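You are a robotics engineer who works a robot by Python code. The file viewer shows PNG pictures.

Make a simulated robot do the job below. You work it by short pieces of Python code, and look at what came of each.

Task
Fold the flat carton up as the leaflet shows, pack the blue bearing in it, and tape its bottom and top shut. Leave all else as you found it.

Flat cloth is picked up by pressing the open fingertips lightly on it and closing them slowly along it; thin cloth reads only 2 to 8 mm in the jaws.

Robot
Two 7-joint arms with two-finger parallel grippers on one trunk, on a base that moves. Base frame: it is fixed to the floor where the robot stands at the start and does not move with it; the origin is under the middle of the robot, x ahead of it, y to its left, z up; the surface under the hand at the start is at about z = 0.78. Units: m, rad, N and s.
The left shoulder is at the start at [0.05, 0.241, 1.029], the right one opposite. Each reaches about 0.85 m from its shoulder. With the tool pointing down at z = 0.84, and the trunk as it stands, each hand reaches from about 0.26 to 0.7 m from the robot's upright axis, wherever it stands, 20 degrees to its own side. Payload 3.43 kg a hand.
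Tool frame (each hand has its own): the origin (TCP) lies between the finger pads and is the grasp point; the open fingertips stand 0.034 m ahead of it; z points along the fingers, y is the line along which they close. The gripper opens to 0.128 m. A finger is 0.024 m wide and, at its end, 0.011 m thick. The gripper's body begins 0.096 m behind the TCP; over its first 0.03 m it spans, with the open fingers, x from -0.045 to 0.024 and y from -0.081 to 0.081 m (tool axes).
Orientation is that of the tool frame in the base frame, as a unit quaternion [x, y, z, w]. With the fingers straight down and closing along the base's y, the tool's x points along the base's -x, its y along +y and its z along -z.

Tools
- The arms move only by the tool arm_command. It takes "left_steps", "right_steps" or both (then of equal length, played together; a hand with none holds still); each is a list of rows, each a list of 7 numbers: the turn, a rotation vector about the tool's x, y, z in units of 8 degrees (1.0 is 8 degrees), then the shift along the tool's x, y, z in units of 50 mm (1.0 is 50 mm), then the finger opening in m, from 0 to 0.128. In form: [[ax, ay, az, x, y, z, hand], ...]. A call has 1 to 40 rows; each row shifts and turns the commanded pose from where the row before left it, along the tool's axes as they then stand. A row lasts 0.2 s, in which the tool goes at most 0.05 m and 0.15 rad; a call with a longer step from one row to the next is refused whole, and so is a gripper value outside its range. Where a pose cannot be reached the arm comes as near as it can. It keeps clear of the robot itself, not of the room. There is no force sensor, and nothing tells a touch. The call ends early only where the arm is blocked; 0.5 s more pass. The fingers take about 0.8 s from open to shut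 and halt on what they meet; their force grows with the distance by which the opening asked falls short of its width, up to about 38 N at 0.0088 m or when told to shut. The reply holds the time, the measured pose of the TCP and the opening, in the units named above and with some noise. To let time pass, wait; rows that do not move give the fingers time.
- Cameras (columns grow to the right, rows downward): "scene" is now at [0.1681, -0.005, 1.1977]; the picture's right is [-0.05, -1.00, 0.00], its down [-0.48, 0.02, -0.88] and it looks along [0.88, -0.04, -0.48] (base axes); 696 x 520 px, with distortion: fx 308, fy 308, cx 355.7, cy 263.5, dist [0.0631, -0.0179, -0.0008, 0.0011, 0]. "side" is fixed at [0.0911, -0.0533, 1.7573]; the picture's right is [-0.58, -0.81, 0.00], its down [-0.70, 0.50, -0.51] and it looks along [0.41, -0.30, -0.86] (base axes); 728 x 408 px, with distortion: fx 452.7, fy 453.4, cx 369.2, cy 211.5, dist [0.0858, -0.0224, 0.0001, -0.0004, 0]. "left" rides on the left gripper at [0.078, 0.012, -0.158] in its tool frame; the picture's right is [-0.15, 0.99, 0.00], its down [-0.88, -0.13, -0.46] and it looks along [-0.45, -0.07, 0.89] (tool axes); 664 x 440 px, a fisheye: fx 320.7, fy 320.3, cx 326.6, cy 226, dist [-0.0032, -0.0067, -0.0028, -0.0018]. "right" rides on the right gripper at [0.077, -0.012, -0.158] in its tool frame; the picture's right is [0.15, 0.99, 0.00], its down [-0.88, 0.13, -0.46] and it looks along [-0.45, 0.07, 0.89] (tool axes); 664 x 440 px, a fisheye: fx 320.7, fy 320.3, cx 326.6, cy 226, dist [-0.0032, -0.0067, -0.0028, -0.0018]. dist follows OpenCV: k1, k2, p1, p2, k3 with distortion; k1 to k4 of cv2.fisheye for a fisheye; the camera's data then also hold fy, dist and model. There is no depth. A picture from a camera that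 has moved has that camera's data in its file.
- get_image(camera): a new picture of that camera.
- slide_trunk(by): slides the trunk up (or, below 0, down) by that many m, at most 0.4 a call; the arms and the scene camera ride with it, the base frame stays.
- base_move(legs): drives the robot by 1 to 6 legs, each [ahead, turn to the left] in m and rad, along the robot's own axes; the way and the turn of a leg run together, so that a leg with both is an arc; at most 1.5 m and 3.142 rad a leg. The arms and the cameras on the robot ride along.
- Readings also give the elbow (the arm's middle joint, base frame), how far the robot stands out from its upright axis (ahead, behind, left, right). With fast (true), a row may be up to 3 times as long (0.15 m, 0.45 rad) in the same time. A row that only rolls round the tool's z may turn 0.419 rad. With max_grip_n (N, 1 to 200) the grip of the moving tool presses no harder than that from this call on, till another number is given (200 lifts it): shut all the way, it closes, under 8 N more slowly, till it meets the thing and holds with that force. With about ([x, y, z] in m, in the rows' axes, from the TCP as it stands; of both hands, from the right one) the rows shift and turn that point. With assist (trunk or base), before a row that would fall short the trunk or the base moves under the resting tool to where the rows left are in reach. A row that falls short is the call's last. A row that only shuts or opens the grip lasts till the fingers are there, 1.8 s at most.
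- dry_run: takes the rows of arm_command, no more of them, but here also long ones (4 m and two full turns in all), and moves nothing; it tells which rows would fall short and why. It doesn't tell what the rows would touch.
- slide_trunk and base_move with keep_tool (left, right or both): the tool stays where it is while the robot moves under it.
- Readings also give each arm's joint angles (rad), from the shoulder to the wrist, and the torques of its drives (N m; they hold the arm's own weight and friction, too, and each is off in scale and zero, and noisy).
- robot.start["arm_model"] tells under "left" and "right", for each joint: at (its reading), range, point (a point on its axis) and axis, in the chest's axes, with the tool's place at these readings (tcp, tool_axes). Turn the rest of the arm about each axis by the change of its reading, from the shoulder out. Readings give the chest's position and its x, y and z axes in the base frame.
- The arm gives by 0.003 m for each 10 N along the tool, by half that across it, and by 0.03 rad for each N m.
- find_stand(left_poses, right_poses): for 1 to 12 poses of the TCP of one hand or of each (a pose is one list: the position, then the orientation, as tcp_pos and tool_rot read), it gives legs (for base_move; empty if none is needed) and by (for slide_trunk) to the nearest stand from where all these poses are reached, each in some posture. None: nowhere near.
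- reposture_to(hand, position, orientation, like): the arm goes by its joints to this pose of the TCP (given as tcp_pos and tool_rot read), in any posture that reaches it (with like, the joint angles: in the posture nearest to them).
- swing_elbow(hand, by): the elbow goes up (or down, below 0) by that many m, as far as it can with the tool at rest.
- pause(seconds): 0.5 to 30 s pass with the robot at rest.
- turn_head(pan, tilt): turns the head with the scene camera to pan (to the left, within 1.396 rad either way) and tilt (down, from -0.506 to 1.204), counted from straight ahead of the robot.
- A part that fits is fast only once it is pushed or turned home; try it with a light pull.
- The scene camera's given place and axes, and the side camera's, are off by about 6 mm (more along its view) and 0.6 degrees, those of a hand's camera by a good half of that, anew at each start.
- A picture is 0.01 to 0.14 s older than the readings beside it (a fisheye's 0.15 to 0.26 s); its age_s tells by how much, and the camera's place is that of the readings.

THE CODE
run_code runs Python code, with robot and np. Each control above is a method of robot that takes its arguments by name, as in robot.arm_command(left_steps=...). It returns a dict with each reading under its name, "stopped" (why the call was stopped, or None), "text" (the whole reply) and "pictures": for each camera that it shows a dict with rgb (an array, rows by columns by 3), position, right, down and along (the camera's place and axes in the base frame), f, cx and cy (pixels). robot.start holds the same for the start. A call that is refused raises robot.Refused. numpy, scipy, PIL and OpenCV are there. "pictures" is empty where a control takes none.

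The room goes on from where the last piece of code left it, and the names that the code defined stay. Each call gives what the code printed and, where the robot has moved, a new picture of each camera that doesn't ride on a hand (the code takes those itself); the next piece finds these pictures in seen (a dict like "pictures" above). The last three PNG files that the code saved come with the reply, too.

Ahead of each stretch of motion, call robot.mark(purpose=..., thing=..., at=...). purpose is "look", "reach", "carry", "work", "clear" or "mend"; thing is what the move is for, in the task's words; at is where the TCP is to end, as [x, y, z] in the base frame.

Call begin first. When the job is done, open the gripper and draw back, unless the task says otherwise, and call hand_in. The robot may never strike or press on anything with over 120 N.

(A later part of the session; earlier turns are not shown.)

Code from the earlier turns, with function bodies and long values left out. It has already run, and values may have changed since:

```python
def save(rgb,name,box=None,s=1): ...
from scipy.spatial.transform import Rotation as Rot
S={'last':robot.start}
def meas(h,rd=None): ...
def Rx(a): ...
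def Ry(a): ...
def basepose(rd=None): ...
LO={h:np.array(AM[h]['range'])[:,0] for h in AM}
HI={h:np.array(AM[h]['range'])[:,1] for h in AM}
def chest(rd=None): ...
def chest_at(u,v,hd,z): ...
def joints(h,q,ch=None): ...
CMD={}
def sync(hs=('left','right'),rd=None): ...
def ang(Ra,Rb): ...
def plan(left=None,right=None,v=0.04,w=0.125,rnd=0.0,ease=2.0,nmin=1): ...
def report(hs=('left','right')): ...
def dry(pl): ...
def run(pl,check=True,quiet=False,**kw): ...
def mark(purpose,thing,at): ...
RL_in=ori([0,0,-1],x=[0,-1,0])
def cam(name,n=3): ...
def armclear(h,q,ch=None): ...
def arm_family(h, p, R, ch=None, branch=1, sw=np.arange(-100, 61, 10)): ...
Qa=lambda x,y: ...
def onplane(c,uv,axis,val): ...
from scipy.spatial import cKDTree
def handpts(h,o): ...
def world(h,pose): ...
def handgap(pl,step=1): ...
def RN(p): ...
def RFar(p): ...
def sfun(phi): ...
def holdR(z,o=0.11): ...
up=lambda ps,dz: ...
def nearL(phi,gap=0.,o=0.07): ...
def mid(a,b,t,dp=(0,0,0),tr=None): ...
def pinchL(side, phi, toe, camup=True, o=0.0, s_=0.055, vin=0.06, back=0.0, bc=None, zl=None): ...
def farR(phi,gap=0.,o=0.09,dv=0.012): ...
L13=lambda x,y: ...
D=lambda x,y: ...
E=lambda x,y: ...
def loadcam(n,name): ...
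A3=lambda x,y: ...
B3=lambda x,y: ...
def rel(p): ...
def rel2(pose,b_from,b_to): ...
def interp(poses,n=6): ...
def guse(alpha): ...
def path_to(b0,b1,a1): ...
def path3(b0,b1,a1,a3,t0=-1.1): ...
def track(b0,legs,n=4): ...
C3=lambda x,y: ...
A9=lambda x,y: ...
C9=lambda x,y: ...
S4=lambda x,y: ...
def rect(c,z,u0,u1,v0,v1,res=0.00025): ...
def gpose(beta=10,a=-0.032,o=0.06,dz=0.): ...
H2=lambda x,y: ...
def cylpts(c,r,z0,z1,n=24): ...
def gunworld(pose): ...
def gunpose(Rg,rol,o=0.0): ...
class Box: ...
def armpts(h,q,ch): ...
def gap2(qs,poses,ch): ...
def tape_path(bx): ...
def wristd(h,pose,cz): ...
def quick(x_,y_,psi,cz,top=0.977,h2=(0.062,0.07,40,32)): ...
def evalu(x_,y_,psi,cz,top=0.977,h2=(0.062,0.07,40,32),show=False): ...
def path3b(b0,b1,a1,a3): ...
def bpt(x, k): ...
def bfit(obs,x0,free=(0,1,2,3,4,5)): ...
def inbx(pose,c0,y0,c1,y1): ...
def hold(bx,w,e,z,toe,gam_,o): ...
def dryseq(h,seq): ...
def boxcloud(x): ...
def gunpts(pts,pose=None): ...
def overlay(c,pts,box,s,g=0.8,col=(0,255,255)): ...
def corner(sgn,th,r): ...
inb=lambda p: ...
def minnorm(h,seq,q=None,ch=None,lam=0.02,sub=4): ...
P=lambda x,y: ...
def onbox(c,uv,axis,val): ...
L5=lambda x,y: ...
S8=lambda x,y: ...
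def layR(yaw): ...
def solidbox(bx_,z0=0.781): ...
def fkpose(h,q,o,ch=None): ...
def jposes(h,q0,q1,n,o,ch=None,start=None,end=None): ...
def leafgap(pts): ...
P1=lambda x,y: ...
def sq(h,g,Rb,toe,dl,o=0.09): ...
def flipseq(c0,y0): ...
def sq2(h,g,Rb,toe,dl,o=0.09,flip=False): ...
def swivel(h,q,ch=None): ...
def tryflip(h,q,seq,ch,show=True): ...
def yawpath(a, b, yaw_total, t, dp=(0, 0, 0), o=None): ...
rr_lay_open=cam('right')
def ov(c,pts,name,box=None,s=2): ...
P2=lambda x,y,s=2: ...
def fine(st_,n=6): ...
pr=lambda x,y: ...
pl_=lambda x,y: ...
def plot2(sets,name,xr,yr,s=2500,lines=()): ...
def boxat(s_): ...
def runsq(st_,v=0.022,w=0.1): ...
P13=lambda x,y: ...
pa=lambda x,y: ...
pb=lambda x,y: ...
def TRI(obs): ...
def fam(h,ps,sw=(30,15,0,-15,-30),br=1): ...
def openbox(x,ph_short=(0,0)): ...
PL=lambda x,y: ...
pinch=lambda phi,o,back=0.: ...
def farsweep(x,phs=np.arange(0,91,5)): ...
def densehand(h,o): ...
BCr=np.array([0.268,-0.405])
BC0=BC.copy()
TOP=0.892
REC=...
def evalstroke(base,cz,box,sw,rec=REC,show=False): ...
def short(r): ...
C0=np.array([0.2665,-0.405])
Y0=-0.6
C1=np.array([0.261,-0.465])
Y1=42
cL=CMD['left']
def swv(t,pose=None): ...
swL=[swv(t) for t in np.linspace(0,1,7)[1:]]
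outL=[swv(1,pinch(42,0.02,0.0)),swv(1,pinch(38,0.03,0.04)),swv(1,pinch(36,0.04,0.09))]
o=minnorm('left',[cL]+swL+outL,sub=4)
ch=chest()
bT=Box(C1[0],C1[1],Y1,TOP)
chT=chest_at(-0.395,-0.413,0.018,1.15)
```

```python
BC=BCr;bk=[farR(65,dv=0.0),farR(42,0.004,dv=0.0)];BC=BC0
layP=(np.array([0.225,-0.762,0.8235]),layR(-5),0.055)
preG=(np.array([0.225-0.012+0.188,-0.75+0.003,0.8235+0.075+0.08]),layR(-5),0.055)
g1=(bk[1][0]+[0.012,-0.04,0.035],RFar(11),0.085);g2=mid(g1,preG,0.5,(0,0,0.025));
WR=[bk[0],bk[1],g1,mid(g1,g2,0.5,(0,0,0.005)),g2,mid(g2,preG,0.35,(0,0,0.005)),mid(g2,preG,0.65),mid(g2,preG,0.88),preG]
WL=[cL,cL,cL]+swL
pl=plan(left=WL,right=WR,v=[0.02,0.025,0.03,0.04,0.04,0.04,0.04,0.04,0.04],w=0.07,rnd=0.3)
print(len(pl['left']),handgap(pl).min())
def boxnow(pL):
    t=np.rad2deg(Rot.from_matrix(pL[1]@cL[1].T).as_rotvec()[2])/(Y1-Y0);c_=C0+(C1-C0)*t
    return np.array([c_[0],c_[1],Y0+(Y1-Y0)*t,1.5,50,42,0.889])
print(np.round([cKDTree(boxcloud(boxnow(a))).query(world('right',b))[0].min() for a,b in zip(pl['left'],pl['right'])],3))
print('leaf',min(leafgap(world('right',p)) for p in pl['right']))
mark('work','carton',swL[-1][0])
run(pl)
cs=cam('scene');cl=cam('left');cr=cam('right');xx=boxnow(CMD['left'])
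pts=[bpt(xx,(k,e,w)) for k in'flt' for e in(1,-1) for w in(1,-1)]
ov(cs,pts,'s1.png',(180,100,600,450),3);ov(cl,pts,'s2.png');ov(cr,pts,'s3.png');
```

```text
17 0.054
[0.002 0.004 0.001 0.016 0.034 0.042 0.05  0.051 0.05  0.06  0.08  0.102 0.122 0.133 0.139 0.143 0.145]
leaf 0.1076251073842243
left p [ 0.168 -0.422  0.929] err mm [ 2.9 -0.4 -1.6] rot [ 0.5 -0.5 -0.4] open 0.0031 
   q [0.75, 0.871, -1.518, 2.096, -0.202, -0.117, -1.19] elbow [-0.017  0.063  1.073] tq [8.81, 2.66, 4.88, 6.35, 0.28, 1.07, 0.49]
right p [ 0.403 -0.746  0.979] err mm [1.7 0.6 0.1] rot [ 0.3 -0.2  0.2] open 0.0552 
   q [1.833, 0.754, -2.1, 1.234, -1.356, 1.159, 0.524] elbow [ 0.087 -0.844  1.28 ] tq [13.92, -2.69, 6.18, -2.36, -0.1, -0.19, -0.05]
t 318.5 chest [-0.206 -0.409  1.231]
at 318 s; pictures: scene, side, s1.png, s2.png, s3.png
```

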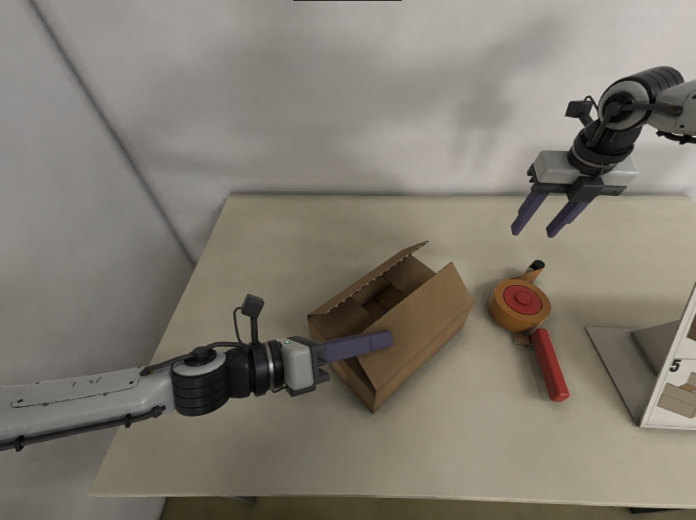

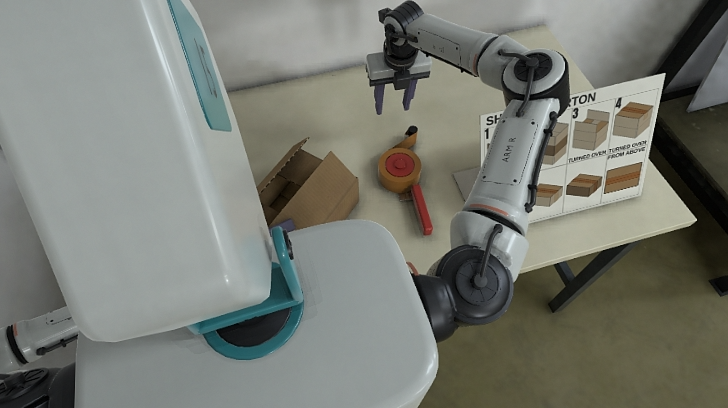

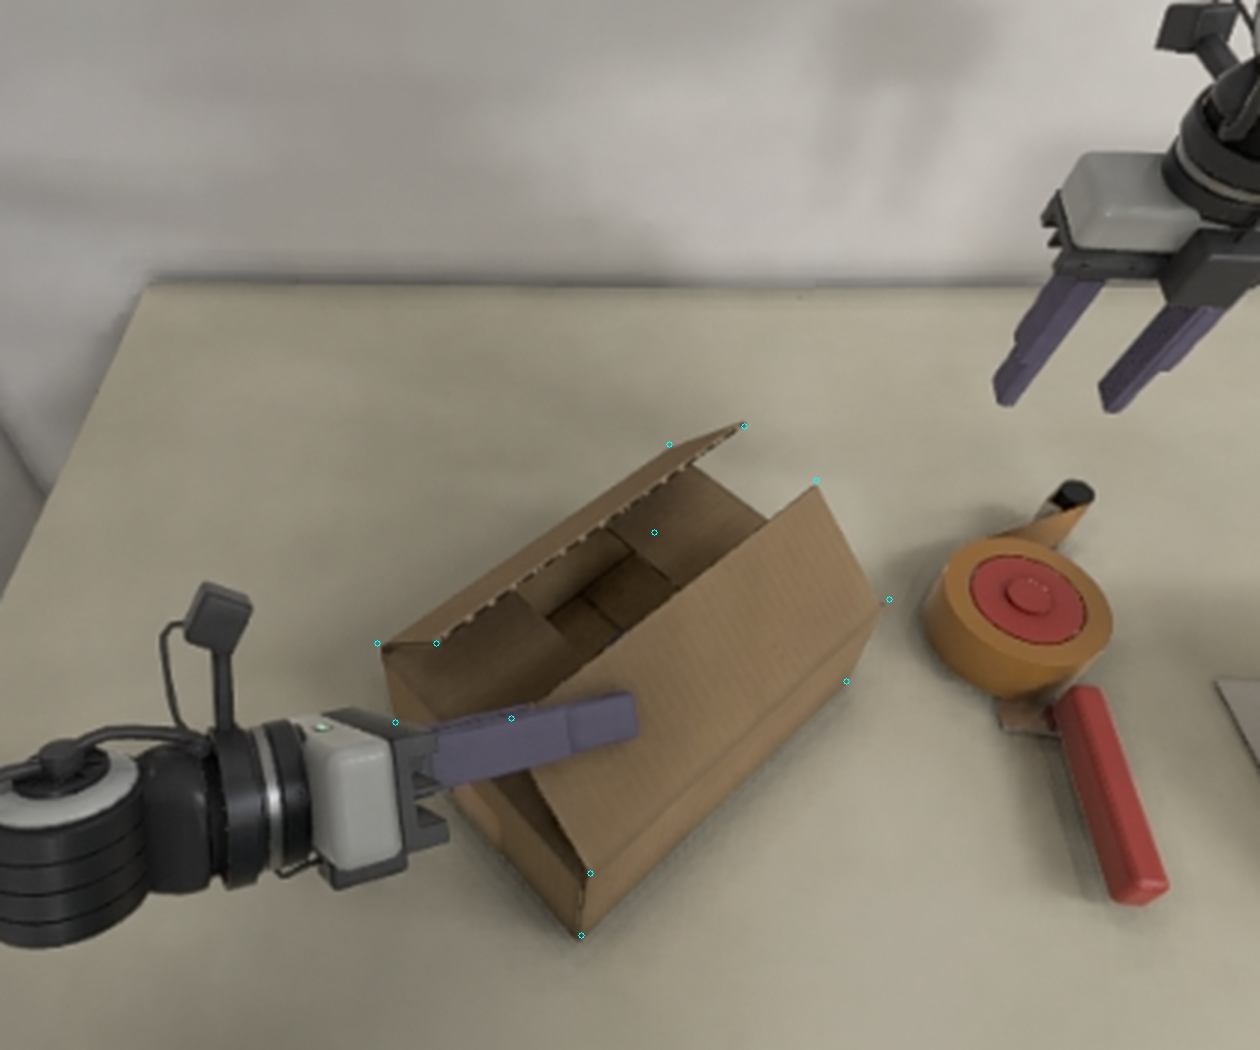

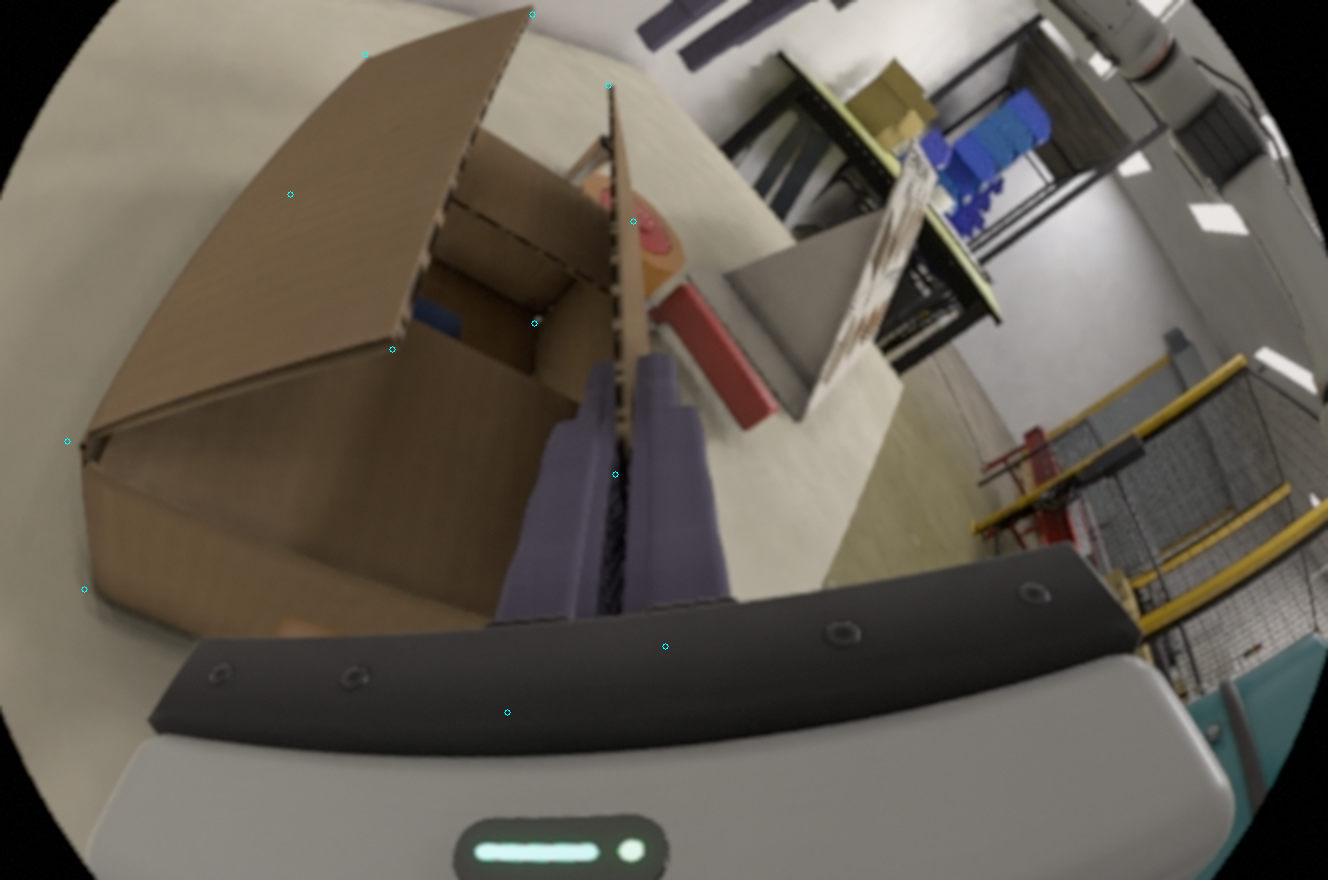

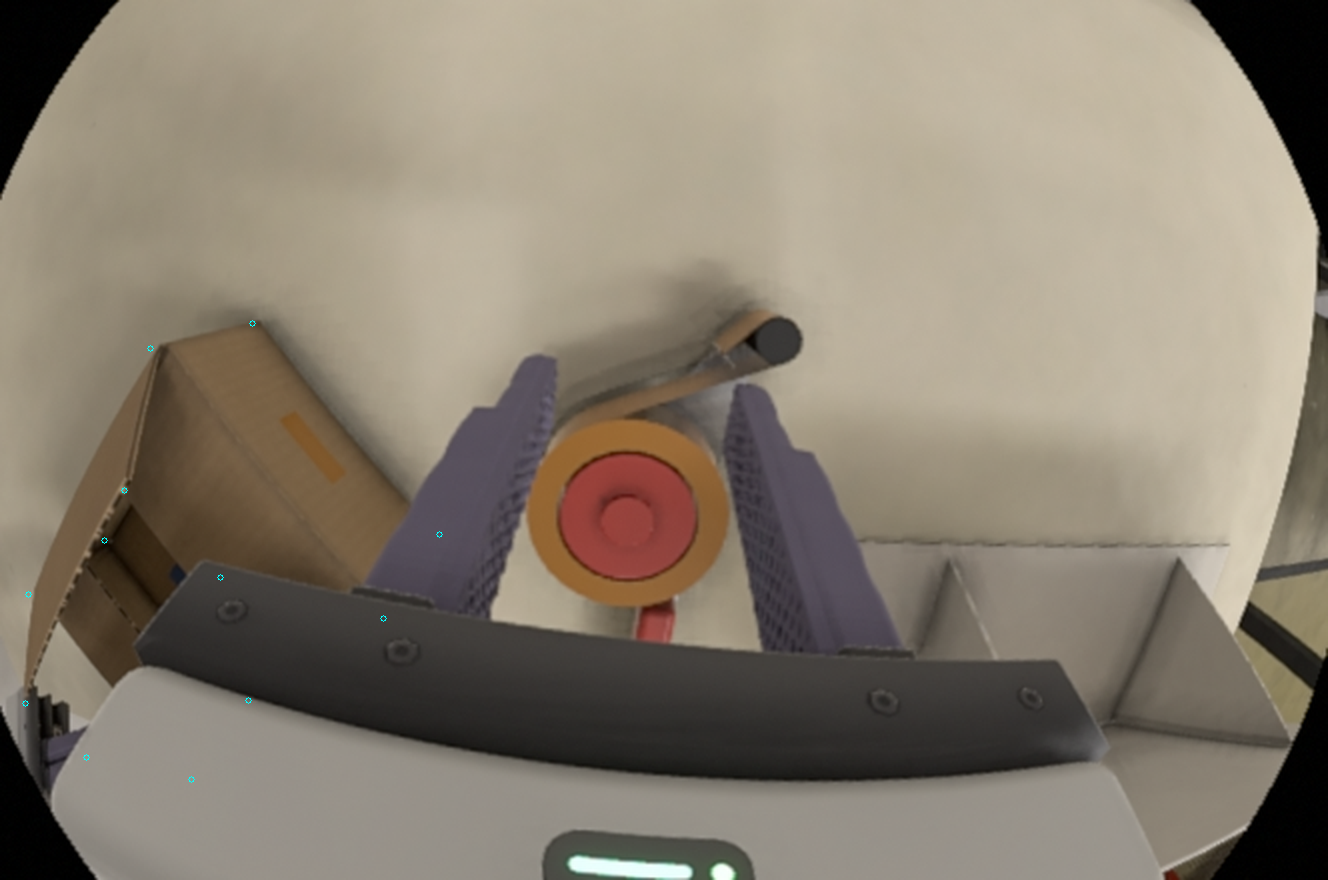

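```python
cr_guntop=cr;cs_sw,cl_sw=cs,cl
mark('reach','tape gun',layP[0])
rd=robot.base_move(legs=[[-0.188,0.0]],keep_tool='left');S['last']=rd;print(rd['stopped'],basepose())
oL=CMD['left'];print(meas('left')[0]-oL[0])
rd=robot.slide_trunk(by=-0.08,keep_tool='left');S['last']=rd;print(rd['stopped']);print(meas('left')[0]-oL[0])
sync();report()
cs=cam('scene');cl=cam('left');cr=cam('right');cd=cam('side')
ov(cs,pts,'s1.png',(180,100,600,450),3);ov(cd,pts,'s2.png',(180,60,520,300),4);ov(cr,pts,'s3.png');
```

```text
None [-0.4   -0.412  0.024]
[-0.005 -0.001 -0.001]
None
[-0.006 -0.001 -0.   ]
left p [ 0.16  -0.422  0.93 ] err mm [0. 0. 0.] rot [0. 0. 0.] open 0.0031 
   q [1.351, 0.654, -1.756, 1.59, -0.068, 0.202, -0.848] elbow [-0.108  0.01   1.089] tq [14.17, -0.01, 7.65, 1.93, 0.56, 0.25, 0.37]
right p [ 0.207 -0.751  0.899] err mm [0. 0. 0.] rot [0. 0. 0.] open 0.0552 
   q [1.831, 0.754, -2.098, 1.23, -1.356, 1.159, 0.522] elbow [-0.109 -0.846  1.204] tq [13.87, -3.05, 5.94, -1.62, -0.17, -0.27, 0.01]
t 324.7 chest [-0.401 -0.411  1.15 ]
at 325 s; pictures: scene, side, s1.png, s2.png, s3.png
```

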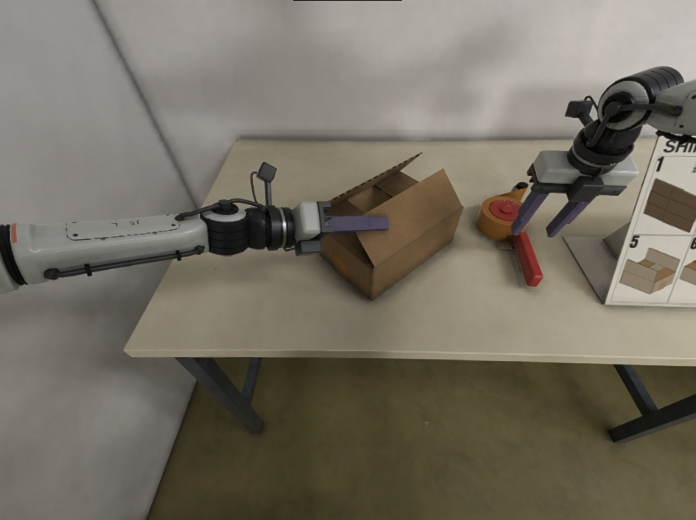

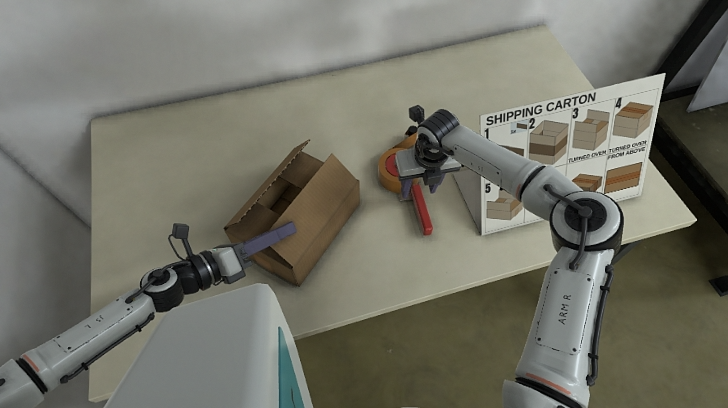

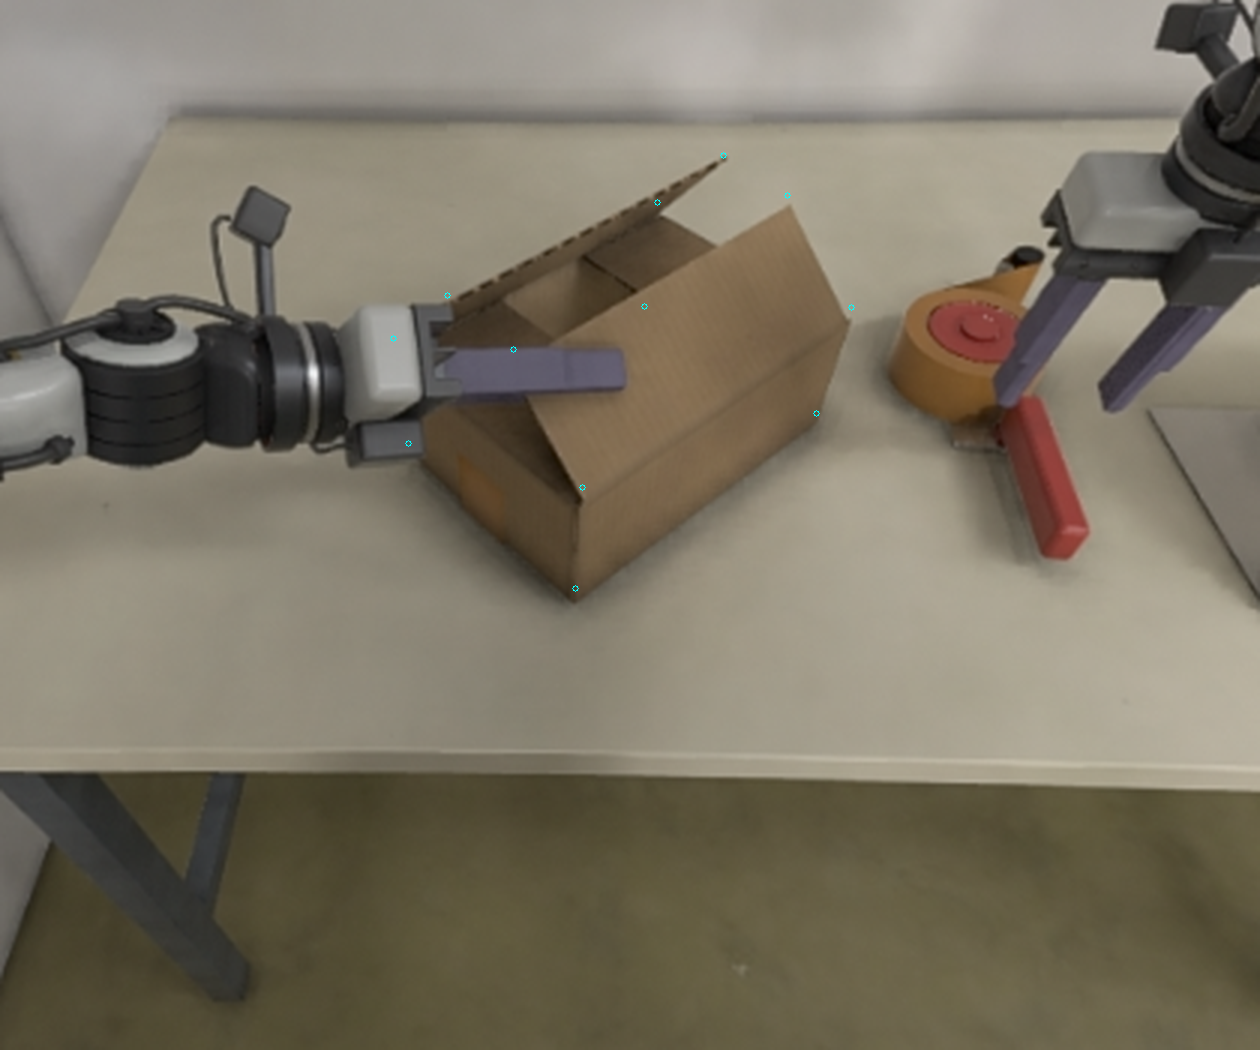

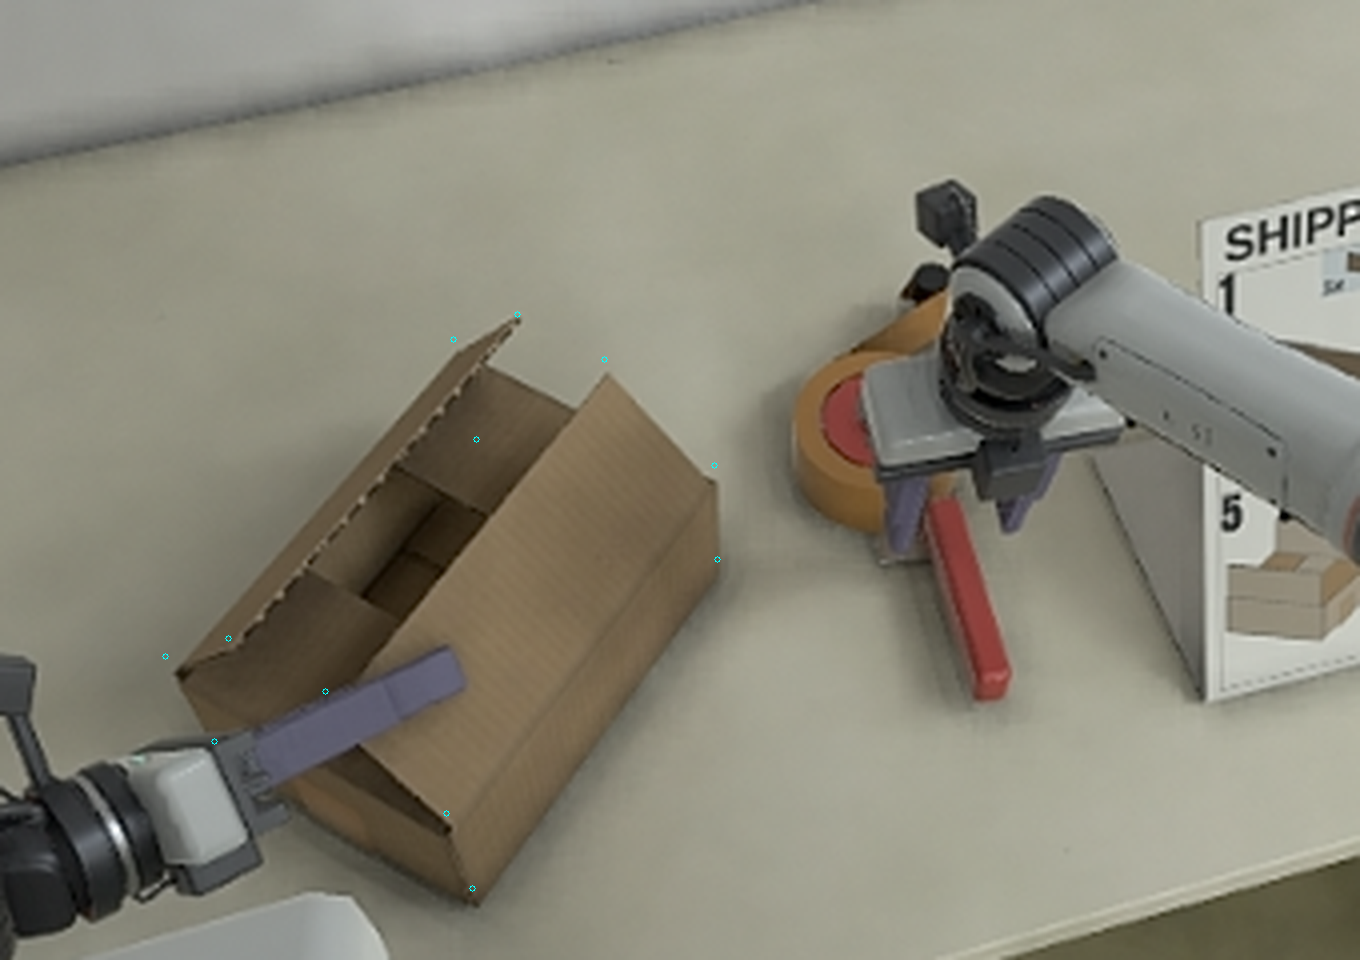

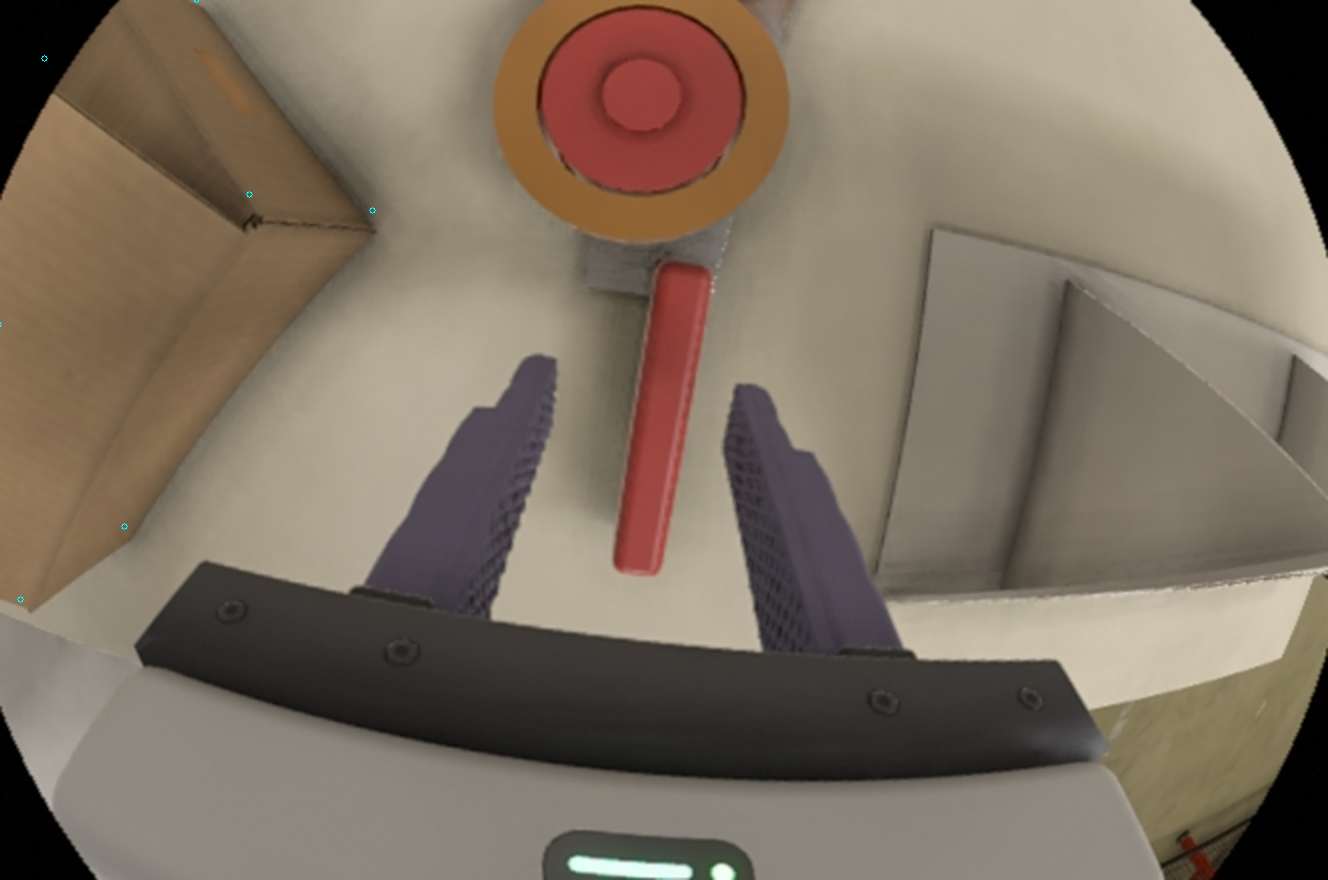

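```python
Ps=lambda x,y:P2(x,y,3)+[180,100];Pd=lambda x,y:P2(x,y,4)+[180,60]
obs=[(cs,('l',1,-1),Ps(574,600)),(cs,('t',1,-1),Ps(581,499)),(cs,('t',-1,-1),Ps(850,320)),(cs,('l',-1,-1),Ps(816,425)),(cs,('f',-1,-1),Ps(791,205)),(cs,('f',-1,1),Ps(727,158)),
(cd,('t',1,1),Pd(177,675)),(cd,('t',1,-1),Pd(448,831)),(cd,('l',1,-1),Pd(475,904)),(cd,('t',-1,-1),Pd(717,482)),(cd,('f',-1,-1),Pd(609,373)),(cd,('f',-1,1),Pd(520,319)),(cd,('f',1,1),Pd(238,650)),
(cr,('t',-1,-1),P2(252,227)),(cr,('l',-1,-1),P2(375,232)),(cr,('l',1,-1),P2(133,541)),(cr,('t',1,-1),P2(30,612))]
XT=bfit(obs,[0.255,-0.465,42,1.5,50,42,0.889],free=(0,1,2,3,4,5,6))
a=overlay(cr,gunworld(layP),(200,0,440,320),3);b=overlay(cr_guntop,gunworld(layP),(220,100,460,420),3)
save(np.concatenate([a,b],1),'s1.png')
print('roller top',onplane(cr_guntop,P2(777,340),2,0.836),onplane(cr_guntop,P2(753,340),2,0.836),onplane(cr_guntop,P2(802,340),2,0.836),'model',gunpts([[0,0,0.026]],layP))
print('hub',TRI([(cr_guntop,P2(627,521)),(cr,P2(642,94))]),TRI([(cr_guntop,P2(627,521)),(rr_lay_open,np.array([958-664,42]))]))
print('roller tri',TRI([(cr_guntop,P2(777,340)),(cs_sw,Ps(1075,492)),(cd,Pd(930,277))]))
```

```text
box [ 0.252 -0.467 42.112 -0.121 47.788 40.062  0.886] res [ 0.3  1.1  0.3  1.6  0.7 -0.   0.2 -0.1 -0.1  0.2 -0.2  0.6 -0.4 -1.6  0.7  0.6  0.4  0.7  0.3  0.   0.5  0.5  0.5  0.4 -0.9 -0.7  0.1 -0.6 -0.7 -0.1 -1.2 -1.1 -0.5  0.8]
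roller top [ 0.419 -0.813  0.836] [ 0.418 -0.801  0.836] [ 0.42  -0.826  0.836] model [[ 0.416 -0.812  0.835]]
hub (array([ 0.32 , -0.745,  0.836]), [0.0006, 0.0006]) (array([ 0.321, -0.745,  0.838]), [0.0004, 0.0004])
roller tri (array([ 0.42 , -0.812,  0.837]), [0.0012, 0.0008, 0.0011])
at 325 s; pictures: s1.png
```

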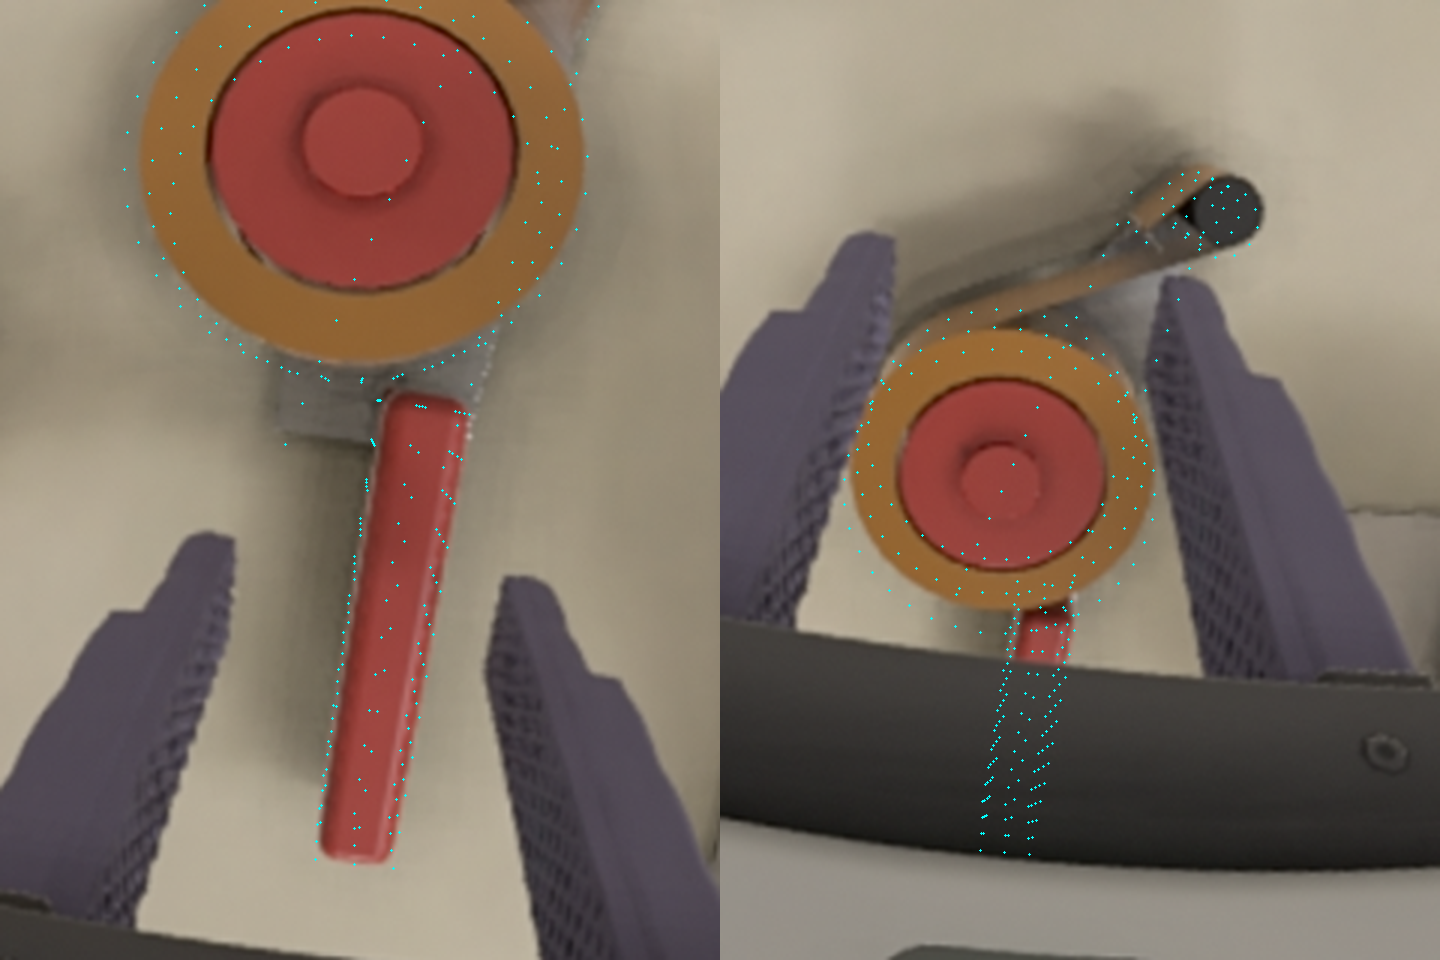

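```python
chT=chest();bT=Box(XT[0],XT[1],XT[2],TOP)
seqS=[bT.gun(*r) for r in REC]
for sw in(-40,-55,-70):
    f=arm_family('right',seqS[0][0],seqS[0][1],chT,-1,np.array([sw]));o=minnorm('right',seqS,f[0][1],chT,sub=3);Q=np.array([q for q,e in o])
    print(sw,np.round(f[0][1],2),'q5',Q[:,4].min().round(2),Q[:,4].max().round(2),'q6',Q[:,5].min().round(2),Q[:,5].max().round(2),'q7',Q[:,6].min().round(2),Q[:,6].max().round(2),'q2',Q[:,1].min().round(2))
    for i in(2,11,14,20,32,41): print('    ',REC[i//3+1],np.round(Q[i],2),round(swivel('right',Q[i],chT)),joints('right',Q[i],chT)[3])
```

```text
-40 [ 1.13  0.46  2.4  -0.65 -1.01 -0.72 -1.37] q5 -2.86 2.86 q6 -2.01 2.01 q7 -3.0 3.0 q2 -0.4
     (-0.135, -0.095, 88) [ 2.97  1.22  0.04  2.51 -2.86  2.01 -2.78] 164 [-0.341 -0.942  1.259]
     (-0.127, 0.006, 73) [ 2.1  -0.34  2.51  1.47  2.43  1.28  0.72] 130 [-0.084 -0.554  1.287]
     (-0.015, 0.006, 66) [ 2.39 -0.4   2.57  2.04  2.67  1.34  0.39] 128 [-0.139 -0.535  1.351]
     (0.124, 0.006, 43) [ 2.97 -0.4   2.57  2.51  2.86  1.55 -0.31] 117 [-0.282 -0.538  1.433]
     (0.1365, -0.055, 33) [ 2.97 -0.4   2.57  2.51  2.86  1.71 -0.81] 117 [-0.282 -0.538  1.433]
     (0.1415, -0.053, 66) [ 2.7  -0.4   2.57  2.51  2.86  1.56  0.08] 122 [-0.209 -0.537  1.405]
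-55 [ 1.08  0.39  2.67 -0.65 -1.3  -0.8  -1.32] q5 -2.86 -2.86 q6 -2.01 -2.01 q7 3.0 3.0 q2 -0.4
     (-0.135, -0.095, 88) [-1.15 -0.4  -2.57  0.03 -2.86 -2.01  3.  ] 67 [-0.612 -0.525  1.051]
     (-0.127, 0.006, 73) [-1.15 -0.4  -2.57  0.03 -2.86 -2.01  3.  ] 67 [-0.612 -0.525  1.051]
     (-0.015, 0.006, 66) [-1.15 -0.4  -2.57  0.03 -2.86 -2.01  3.  ] 67 [-0.612 -0.525  1.051]
     (0.124, 0.006, 43) [-1.15 -0.4  -2.57  0.03 -2.86 -2.01  3.  ] 67 [-0.612 -0.525  1.051]
     (0.1365, -0.055, 33) [-1.15 -0.4  -2.57  0.03 -2.86 -2.01  3.  ] 67 [-0.612 -0.525  1.051]
     (0.1415, -0.053, 66) [-1.15 -0.4  -2.57  0.03 -2.86 -2.01  3.  ] 67 [-0.612 -0.525  1.051]
-70 [ 1.05  0.32 -3.35 -0.65 -1.55 -0.88 -1.31] q5 -2.86 -2.86 q6 -2.01 -2.01 q7 3.0 3.0 q2 -0.4
     (-0.135, -0.095, 88) [-1.15 -0.4  -2.57  0.03 -2.86 -2.01  3.  ] 67 [-0.612 -0.525  1.051]
     (-0.127, 0.006, 73) [-1.15 -0.4  -2.57  0.03 -2.86 -2.01  3.  ] 67 [-0.612 -0.525  1.051]
     (-0.015, 0.006, 66) [-1.15 -0.4  -2.57  0.03 -2.86 -2.01  3.  ] 67 [-0.612 -0.525  1.051]
     (0.124, 0.006, 43) [-1.15 -0.4  -2.57  0.03 -2.86 -2.01  3.  ] 67 [-0.612 -0.525  1.051]
     (0.1365, -0.055, 33) [-1.15 -0.4  -2.57  0.03 -2.86 -2.01  3.  ] 67 [-0.612 -0.525  1.051]
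     (0.1415, -0.053, 66) [-1.15 -0.4  -2.57  0.03 -2.86 -2.01  3.  ] 67 [-0.612 -0.525  1.051]
at 325 s; pictures: none, as the robot has not moved
```

```python
wrap=lambda a:(a+np.pi)%(2*np.pi)-np.pi
def famq(h,ps,sw,br,ch=None):
    q=arm_family(h,ps[0],ps[1],ch,br,np.array([sw]))[0][1].copy()
    if q[3]<0: q[3]*=-1;q[2]+=np.pi;q[4]+=np.pi
    q[[2,4,6]]=wrap(q[[2,4,6]]);return q
for sw in(-30,-40,-55,-70):
    q0=famq('right',seqS[0],sw,-1,chT);o=minnorm('right',seqS,q0,chT,sub=3);Q=np.array([q for q,e in o])
    print(sw,np.round(q0,2),'err',max(e for q,e in o).round(4),'q5',Q[:,4].min().round(2),Q[:,4].max().round(2),'q6',Q[:,5].min().round(2),Q[:,5].max().round(2),'q7',Q[:,6].min().round(2),Q[:,6].max().round(2),'q2',Q[:,1].min().round(2))
    for i in(2,11,14,20,32,41): print('    ',REC[i//3+1],np.round(Q[i],2),round(swivel('right',Q[i],chT)),joints('right',Q[i],chT)[3])
```

```text
-30 [ 1.17  0.5  -0.93  0.65  2.34 -0.68 -1.43] err 0.0804 q5 1.82 2.86 q6 -0.53 1.4 q7 -2.42 -0.54 q2 -0.07
     (-0.135, -0.095, 88) [ 1.08  0.67 -1.02  1.07  2.27 -0.46 -1.21] -22 [-0.114 -0.825  1.04 ]
     (-0.127, 0.006, 73) [ 1.55  0.84 -1.6   1.47  1.82 -0.13 -0.56] 1 [-0.121 -0.864  1.146]
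     (-0.015, 0.006, 66) [ 2.25  0.47 -2.56  1.9   2.6   0.6  -0.82] 48 [-0.114 -0.776  1.315]
     (0.124, 0.006, 43) [ 2.21 -0.07 -2.34  2.19  2.86  1.29 -1.42] 56 [-0.092 -0.61   1.324]
     (0.1365, -0.055, 33) [ 1.3   0.16 -1.89  2.01  2.79  1.35 -2.39] -2 [-0.05  -0.676  1.06 ]
     (0.1415, -0.053, 66) [ 1.33  0.51 -1.62  2.12  2.86  0.98 -2.07] -6 [-0.072 -0.779  1.082]
-40 [ 1.13  0.46 -0.74  0.65  2.13 -0.72 -1.37] err 0.0 q5 -0.49 2.08 q6 -1.27 -0.31 q7 -1.18 0.6 q2 0.18
     (-0.135, -0.095, 88) [ 1.    0.62 -0.83  1.07  2.05 -0.53 -1.12] -31 [-0.116 -0.815  1.021]
     (-0.127, 0.006, 73) [ 1.29  0.81 -1.19  1.47  1.53 -0.32 -0.47] -15 [-0.122 -0.858  1.093]
     (-0.015, 0.006, 66) [ 1.12  0.73 -1.08  1.9   0.52 -0.59  0.34] -21 [-0.12  -0.841  1.053]
     (0.124, 0.006, 43) [ 0.99  0.28 -1.31  2.14 -0.16 -1.19  0.31] -30 [-0.089 -0.713  0.988]
     (0.1365, -0.055, 33) [ 0.88  0.22 -1.53  2.01 -0.49 -1.18  0.34] -31 [-0.108 -0.694  0.955]
     (0.1415, -0.053, 66) [ 0.91  0.45 -1.19  2.11 -0.02 -0.95  0.6 ] -31 [-0.112 -0.763  0.98 ]
-55 [ 1.08  0.39 -0.47  0.65  1.85 -0.8  -1.32] err 0.0 q5 -0.53 1.79 q6 -1.19 -0.56 q7 -1.11 0.29 q2 0.12
     (-0.135, -0.095, 88) [ 0.9   0.52 -0.54  1.07  1.75 -0.66 -1.03] -47 [-0.118 -0.791  0.993]
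     (-0.127, 0.006, 73) [ 1.01  0.67 -0.72  1.47  1.33 -0.57 -0.56] -36 [-0.121 -0.828  1.03 ]
     (-0.015, 0.006, 66) [ 0.88  0.59 -0.76  1.9   0.62 -0.72  0.  ] -38 [-0.129 -0.808  0.993]
     (0.124, 0.006, 43) [ 0.74  0.19 -1.1   2.14 -0.19 -1.15  0.03] -47 [-0.13  -0.687  0.93 ]
     (0.1365, -0.055, 33) [ 0.62  0.18 -1.31  2.01 -0.53 -1.05  0.09] -48 [-0.161 -0.684  0.903]
     (0.1415, -0.053, 66) [ 0.68  0.33 -0.95  2.11  0.03 -0.95  0.29] -47 [-0.148 -0.731  0.925]
-70 [ 1.05  0.32 -0.21  0.65  1.59 -0.88 -1.31] err 0.0 q5 -0.54 1.53 q6 -1.11 -0.79 q7 -1.09 -0.0 q2 0.03
     (-0.135, -0.095, 88) [ 0.83  0.39 -0.27  1.07  1.49 -0.81 -1.02] -63 [-0.117 -0.758  0.97 ]
     (-0.127, 0.006, 73) [ 0.87  0.48 -0.39  1.47  1.17 -0.79 -0.67] -56 [-0.118 -0.782  0.985]
     (-0.015, 0.006, 66) [ 0.72  0.39 -0.5   1.9   0.65 -0.87 -0.28] -55 [-0.139 -0.757  0.944]
     (0.124, 0.006, 43) [ 0.54  0.07 -0.94  2.14 -0.2  -1.1  -0.23] -63 [-0.175 -0.652  0.891]
     (0.1365, -0.055, 33) [ 0.4   0.1  -1.12  2.01 -0.54 -0.93 -0.16] -64 [-0.216 -0.661  0.868]
     (0.1415, -0.053, 66) [ 0.5   0.18 -0.77  2.11  0.07 -0.96 -0.  ] -62 [-0.185 -0.689  0.888]
at 325 s; pictures: none, as the robot has not moved
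```

```python
layG=(np.array([0.228,-0.762,0.8235]),layR(-5),0.0)
hov=bT.gun(-0.175,-0.03,88)
liftR=(np.array([0.205,-0.745,0.93]),layR(-3),0.0)
kbT=cKDTree(np.concatenate([solidbox(bT),boxcloud(np.r_[XT[:4],35,40,0.889])]))
def rclear(seq):
    P_=[np.concatenate([world('right',(p[0],p[1],0.022)),gunworld(p)]) for p in seq]
    return dict(leaf=round(min(leafgap(x) for x in P_),3),box=round(min(kbT.query(x)[0].min() for x in P_),3),table=round(min(x[:,2].min() for x in P_)-0.781,3))
for sw0 in(25,0,-20,-40):
    qa=famq('right',liftR,sw0,1,chT)
    for sw1 in(-50,):
        qb=famq('right',hov,sw1,-1,chT)
        js=jposes('right',qa,qb,10,0.0,chT)
        o=minnorm('right',[liftR]+js,qa,chT,sub=3);qe=o[-1][0]
        print(sw0,np.round(qa,2),'->',np.round(qe,2),round(swivel('right',qe,chT)),'err',round(max(e for q,e in o),4),rclear(js),'arm',round(min(armclear('right',q,chT) for q,e in o),3))
        print('   ',np.round([p[0] for p in js[::2]],3).tolist())
```

```text
25 [ 1.93  0.74 -2.17  1.25 -1.28  1.18  0.48] -> [ 1.7   0.48 -2.33  0.63  0.73  0.7   1.29] 41 err 0.0 {'leaf': np.float64(0.053), 'box': np.float64(0.003), 'table': np.float64(0.067)} arm 0.109
    [[0.245, -0.63, 0.972], [0.327, -0.52, 1.143], [0.408, -0.596, 1.252], [0.455, -0.693, 1.182], [0.432, -0.667, 1.067]]
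0 [ 1.6   0.81 -1.58  1.25 -1.64  1.44  0.51] -> [ 1.63  0.52 -2.09  0.63  0.45  0.66  1.38] 28 err 0.0 {'leaf': np.float64(0.04), 'box': np.float64(0.003), 'table': np.float64(0.067)} arm 0.109
    [[0.235, -0.637, 0.969], [0.307, -0.542, 1.146], [0.394, -0.637, 1.26], [0.451, -0.739, 1.181], [0.435, -0.688, 1.061]]
-20 [ 1.32  0.76 -1.1   1.25 -1.92  1.64  0.47] -> [ 1.52  0.56 -1.72  0.63 -0.    0.63  1.55] 9 err 0.0 {'leaf': np.float64(0.032), 'box': np.float64(0.002), 'table': np.float64(0.065)} arm 0.109
    [[0.23, -0.64, 0.962], [0.292, -0.548, 1.14], [0.381, -0.653, 1.257], [0.447, -0.76, 1.175], [0.436, -0.697, 1.056]]
-40 [ 1.12  0.64 -0.68  1.25 -2.22  1.82  0.37] -> [ 1.17  0.17  0.29  0.63 -2.11  1.09  1.89] -102 err 0.0 {'leaf': np.float64(0.029), 'box': np.float64(0.003), 'table': np.float64(0.062)} arm 0.109
    [[0.232, -0.641, 0.957], [0.282, -0.544, 1.132], [0.368, -0.651, 1.256], [0.445, -0.764, 1.174], [0.438, -0.699, 1.052]]
at 325 s; pictures: none, as the robot has not moved
```

```python
q_lift=minnorm('right',[CMD['right'],layG,liftR],sub=4)[-1][0];print(np.round(q_lift,2),swivel('right',q_lift))
hov=bT.gun(-0.18,-0.02,86);qb=famq('right',hov,-50,-1,chT);print('target',np.round(qb,2),hov[0])
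for P_ in((-0.19,0.03,80),(-0.17,0.05,70),(-0.2,0.03,65),(-0.16,0.07,60),(-0.22,0.02,55)):
    Ps_=bT.gun(*P_)
    m1=mid(liftR,Ps_,0.35,(-0.01,0.0,0.035),0.25);m2=mid(liftR,Ps_,0.7,(-0.01,0.0,0.03),0.62)
    s1=[liftR,m1,m2,Ps_];o=minnorm('right',s1,q_lift,chT,sub=6);qa=o[-1][0]
    js=jposes('right',qa,qb,12,0.0,chT)
    rol=np.array([bT.R.T@(gunpts([[0,0,0]],p)[0]-bT.c) for p in js])
    print(P_,np.round(Ps_[0],3),'q',np.round(qa,2),round(swivel('right',qa,chT)),'min q6',min(q[5] for q,e in o).round(2),'s1',rclear(interp(s1,4)),'s2',rclear(js),'arm',round(min(armclear('right',qa+(qb-qa)*t,chT) for t in np.linspace(0,1,9)),3))
    print('     roller',np.round(rol[1::2],3).tolist())
```

```text
[ 1.89  0.76 -2.09  1.25 -1.34  1.22  0.5 ] 21.139587320508053
target [ 1.22  0.44 -0.58  0.66  1.85 -0.81 -1.2 ] [ 0.376 -0.624  1.068]
(-0.19, 0.03, 80) [ 0.369 -0.616  1.119] q [ 1.61  0.74 -1.61  1.03 -0.4   0.43  1.79] 2 min q6 0.43 s1 {'leaf': np.float64(0.061), 'box': np.float64(0.048), 'table': np.float64(0.106)} s2 {'leaf': np.float64(0.063), 'box': np.float64(0.059), 'table': np.float64(0.069)} arm 0.117
     roller [[0.056, -0.26, 0.112], [0.047, -0.332, 0.134], [0.011, -0.361, 0.091], [-0.017, -0.331, 0.025], [-0.017, -0.267, -0.02], [0.015, -0.201, -0.022]]
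(-0.17, 0.05, 70) [ 0.333 -0.576  1.136] q [ 1.77  0.81 -1.81  1.34 -0.5   0.18  1.85] 9 min q6 0.18 s1 {'leaf': np.float64(0.063), 'box': np.float64(0.035), 'table': np.float64(0.106)} s2 {'leaf': np.float64(0.063), 'box': np.float64(0.059), 'table': np.float64(0.077)} arm 0.117
     roller [[0.05, -0.235, 0.133], [0.042, -0.302, 0.157], [0.008, -0.333, 0.117], [-0.018, -0.313, 0.05], [-0.017, -0.259, -0.005], [0.015, -0.201, -0.022]]
(-0.2, 0.03, 65) [ 0.341 -0.586  1.112] q [ 1.66  0.81 -1.73  1.3  -0.47  0.18  1.67] 6 min q6 0.18 s1 {'leaf': np.float64(0.063), 'box': np.float64(0.048), 'table': np.float64(0.106)} s2 {'leaf': np.float64(0.063), 'box': np.float64(0.059), 'table': np.float64(0.073)} arm 0.117
     roller [[0.04, -0.265, 0.108], [0.026, -0.326, 0.128], [-0.008, -0.348, 0.091], [-0.029, -0.321, 0.03], [-0.022, -0.262, -0.015], [0.015, -0.201, -0.022]]
(-0.16, 0.07, 60) [ 0.304 -0.544  1.147] q [ 1.98  0.79 -2.08  1.54 -0.67 -0.04  2.01] 20 min q6 -0.04 s1 {'leaf': np.float64(0.063), 'box': np.float64(0.025), 'table': np.float64(0.106)} s2 {'leaf': np.float64(0.063), 'box': np.float64(0.059), 'table': np.float64(0.077)} arm 0.117
     roller [[0.05, -0.217, 0.155], [0.043, -0.279, 0.183], [0.01, -0.311, 0.144], [-0.016, -0.296, 0.072], [-0.016, -0.249, 0.008], [0.015, -0.201, -0.022]]
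(-0.22, 0.02, 55) [ 0.333 -0.577  1.09 ] q [ 1.61  0.82 -1.71  1.38 -0.52  0.07  1.51] 6 min q6 0.07 s1 {'leaf': np.float64(0.063), 'box': np.float64(0.047), 'table': np.float64(0.106)} s2 {'leaf': np.float64(0.063), 'box': np.float64(0.059), 'table': np.float64(0.069)} arm 0.117
     roller [[0.025, -0.285, 0.092], [0.004, -0.339, 0.107], [-0.027, -0.353, 0.071], [-0.042, -0.322, 0.017], [-0.027, -0.263, -0.021], [0.015, -0.201, -0.022]]
at 325 s; pictures: none, as the robot has not moved
```

```python
cL=CMD['left']
def pinchT(phi,o,back=0.,x=None):
    x=XT if x is None else x
    return inbx(pinchL(-1,phi,65,False,o,0.065,0.03,back,np.zeros(2),0.888),np.zeros(2),0,x[:2],x[2])
print(cL[0],pinchT(49,0)[0],np.rad2deg(ang(cL[1],pinchT(49,0)[1])))
preS=hold(bT,-0.007,0.118,0.085,55,0,0.104);strad=hold(bT,-0.007,0.092,0.064,55,0,0.104)
oL=[pinchT(42,0.022),pinchT(36,0.035,0.03),pinchT(34,0.045,0.075)]
m_=mid(oL[-1],preS,0.5,bT.R@[0,0.012,0.008])
seqL=oL+[m_,preS]
xr=np.r_[XT[:4],32,40,0.888];kr=cKDTree(boxcloud(xr))
print(np.round([kr.query(world('left',p))[0].min() for p in interp([cL]+seqL+[strad],2)],3))
o=minnorm('left',[cL]+seqL+[strad,hold(bT,0,0.085,-0.009,55,0,0.06),hold(bT,0.066,0.08,-0.013,60,36,0.004)],sub=8)
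for i,(q,e) in enumerate(o[7::8]): print(i,np.round(q,2),round(e,4),round(swivel('left',q)))
print(np.round([bT.R.T@(p[0]-bT.c) for p in seqL],3))
```

```text
[ 0.16  -0.422  0.93 ] [ 0.157 -0.425  0.931] 0.2683303713386487
[0.002 0.002 0.    0.004 0.012 0.016 0.02  0.027 0.019 0.011 0.021 0.015 0.009]
0 [ 1.43  0.65 -1.82  1.66 -0.11  0.1  -0.86] 0.0 9
1 [ 1.54  0.73 -1.91  1.79 -0.14  0.03 -0.87] 0.0 13
2 [ 1.64  0.86 -1.98  1.92 -0.15  0.04 -0.88] 0.0 15
3 [ 2.06  0.71 -2.33  1.96 -0.14 -0.04 -0.86] 0.0 31
4 [ 2.27  0.44 -2.52  1.91 -0.11 -0.11 -0.87] 0.0 48
5 [ 2.18  0.38 -2.48  1.82 -0.11 -0.13 -0.87] 0.0 48
6 [ 1.94  0.39 -2.43  1.73 -0.21 -0.19 -0.92] 0.0 43
7 [ 1.41  0.33 -1.74  0.61 -0.37  1.13 -1.62] 0.0 10
[[-0.048  0.095  0.044]
 [-0.045  0.122  0.059]
 [-0.037  0.163  0.076]
 [-0.022  0.163  0.103]
 [-0.007  0.139  0.114]]
at 325 s; pictures: none, as the robot has not moved
```

```python
def lpose(w,e,z,roll,toe,o,b_=None):
    b_=b_ or bT;return (b_.p(w,e,z),b_.R@Ry(roll)@Rx(-toe)@RL_in,o)
preS=hold(bT,-0.007,0.094,0.082,55,0,0.104)
seqL=[pinchT(40,0.018),lpose(-0.048,0.102,0.066,26,63,0.04),lpose(-0.037,0.112,0.099,11,59,0.06),lpose(-0.024,0.115,0.112,4,56,0.078),preS]
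for a,b in((32,40),(27,40),(37,40)):
    kr=cKDTree(boxcloud(np.r_[XT[:4],a,b,0.888]));print(np.round([kr.query(densehand('left',p[2])@p[1].T+p[0])[0].min() for p in interp([cL]+seqL,3)],3))
preG2=(layG[0]-layG[1][:,2]*0.03,layG[1],0.05)
pl=plan(left=seqL,right=[mid(CMD['right'],preG2,0.5),preG2,(layG[0]-layG[1][:,2]*0.015,layG[1],0.048),(layG[0]-layG[1][:,2]*0.005,layG[1],0.046),(layG[0],layG[1],0.045)],v=0.02,w=0.11)
print(len(pl['left']),dry(pl)[:300])
```

```text
[0.002 0.    0.001 0.001 0.001 0.001 0.001 0.001 0.002 0.003 0.006 0.01  0.014 0.013 0.013 0.011]
[0.007 0.002 0.001 0.001 0.001 0.001 0.001 0.001 0.001 0.001 0.004 0.007 0.01  0.01  0.009 0.008]
[0.001 0.    0.001 0.001 0.001 0.    0.001 0.001 0.001 0.005 0.01  0.014 0.018 0.017 0.017 0.016]
10 every row is in reach
at 325 s; pictures: scene, side
```

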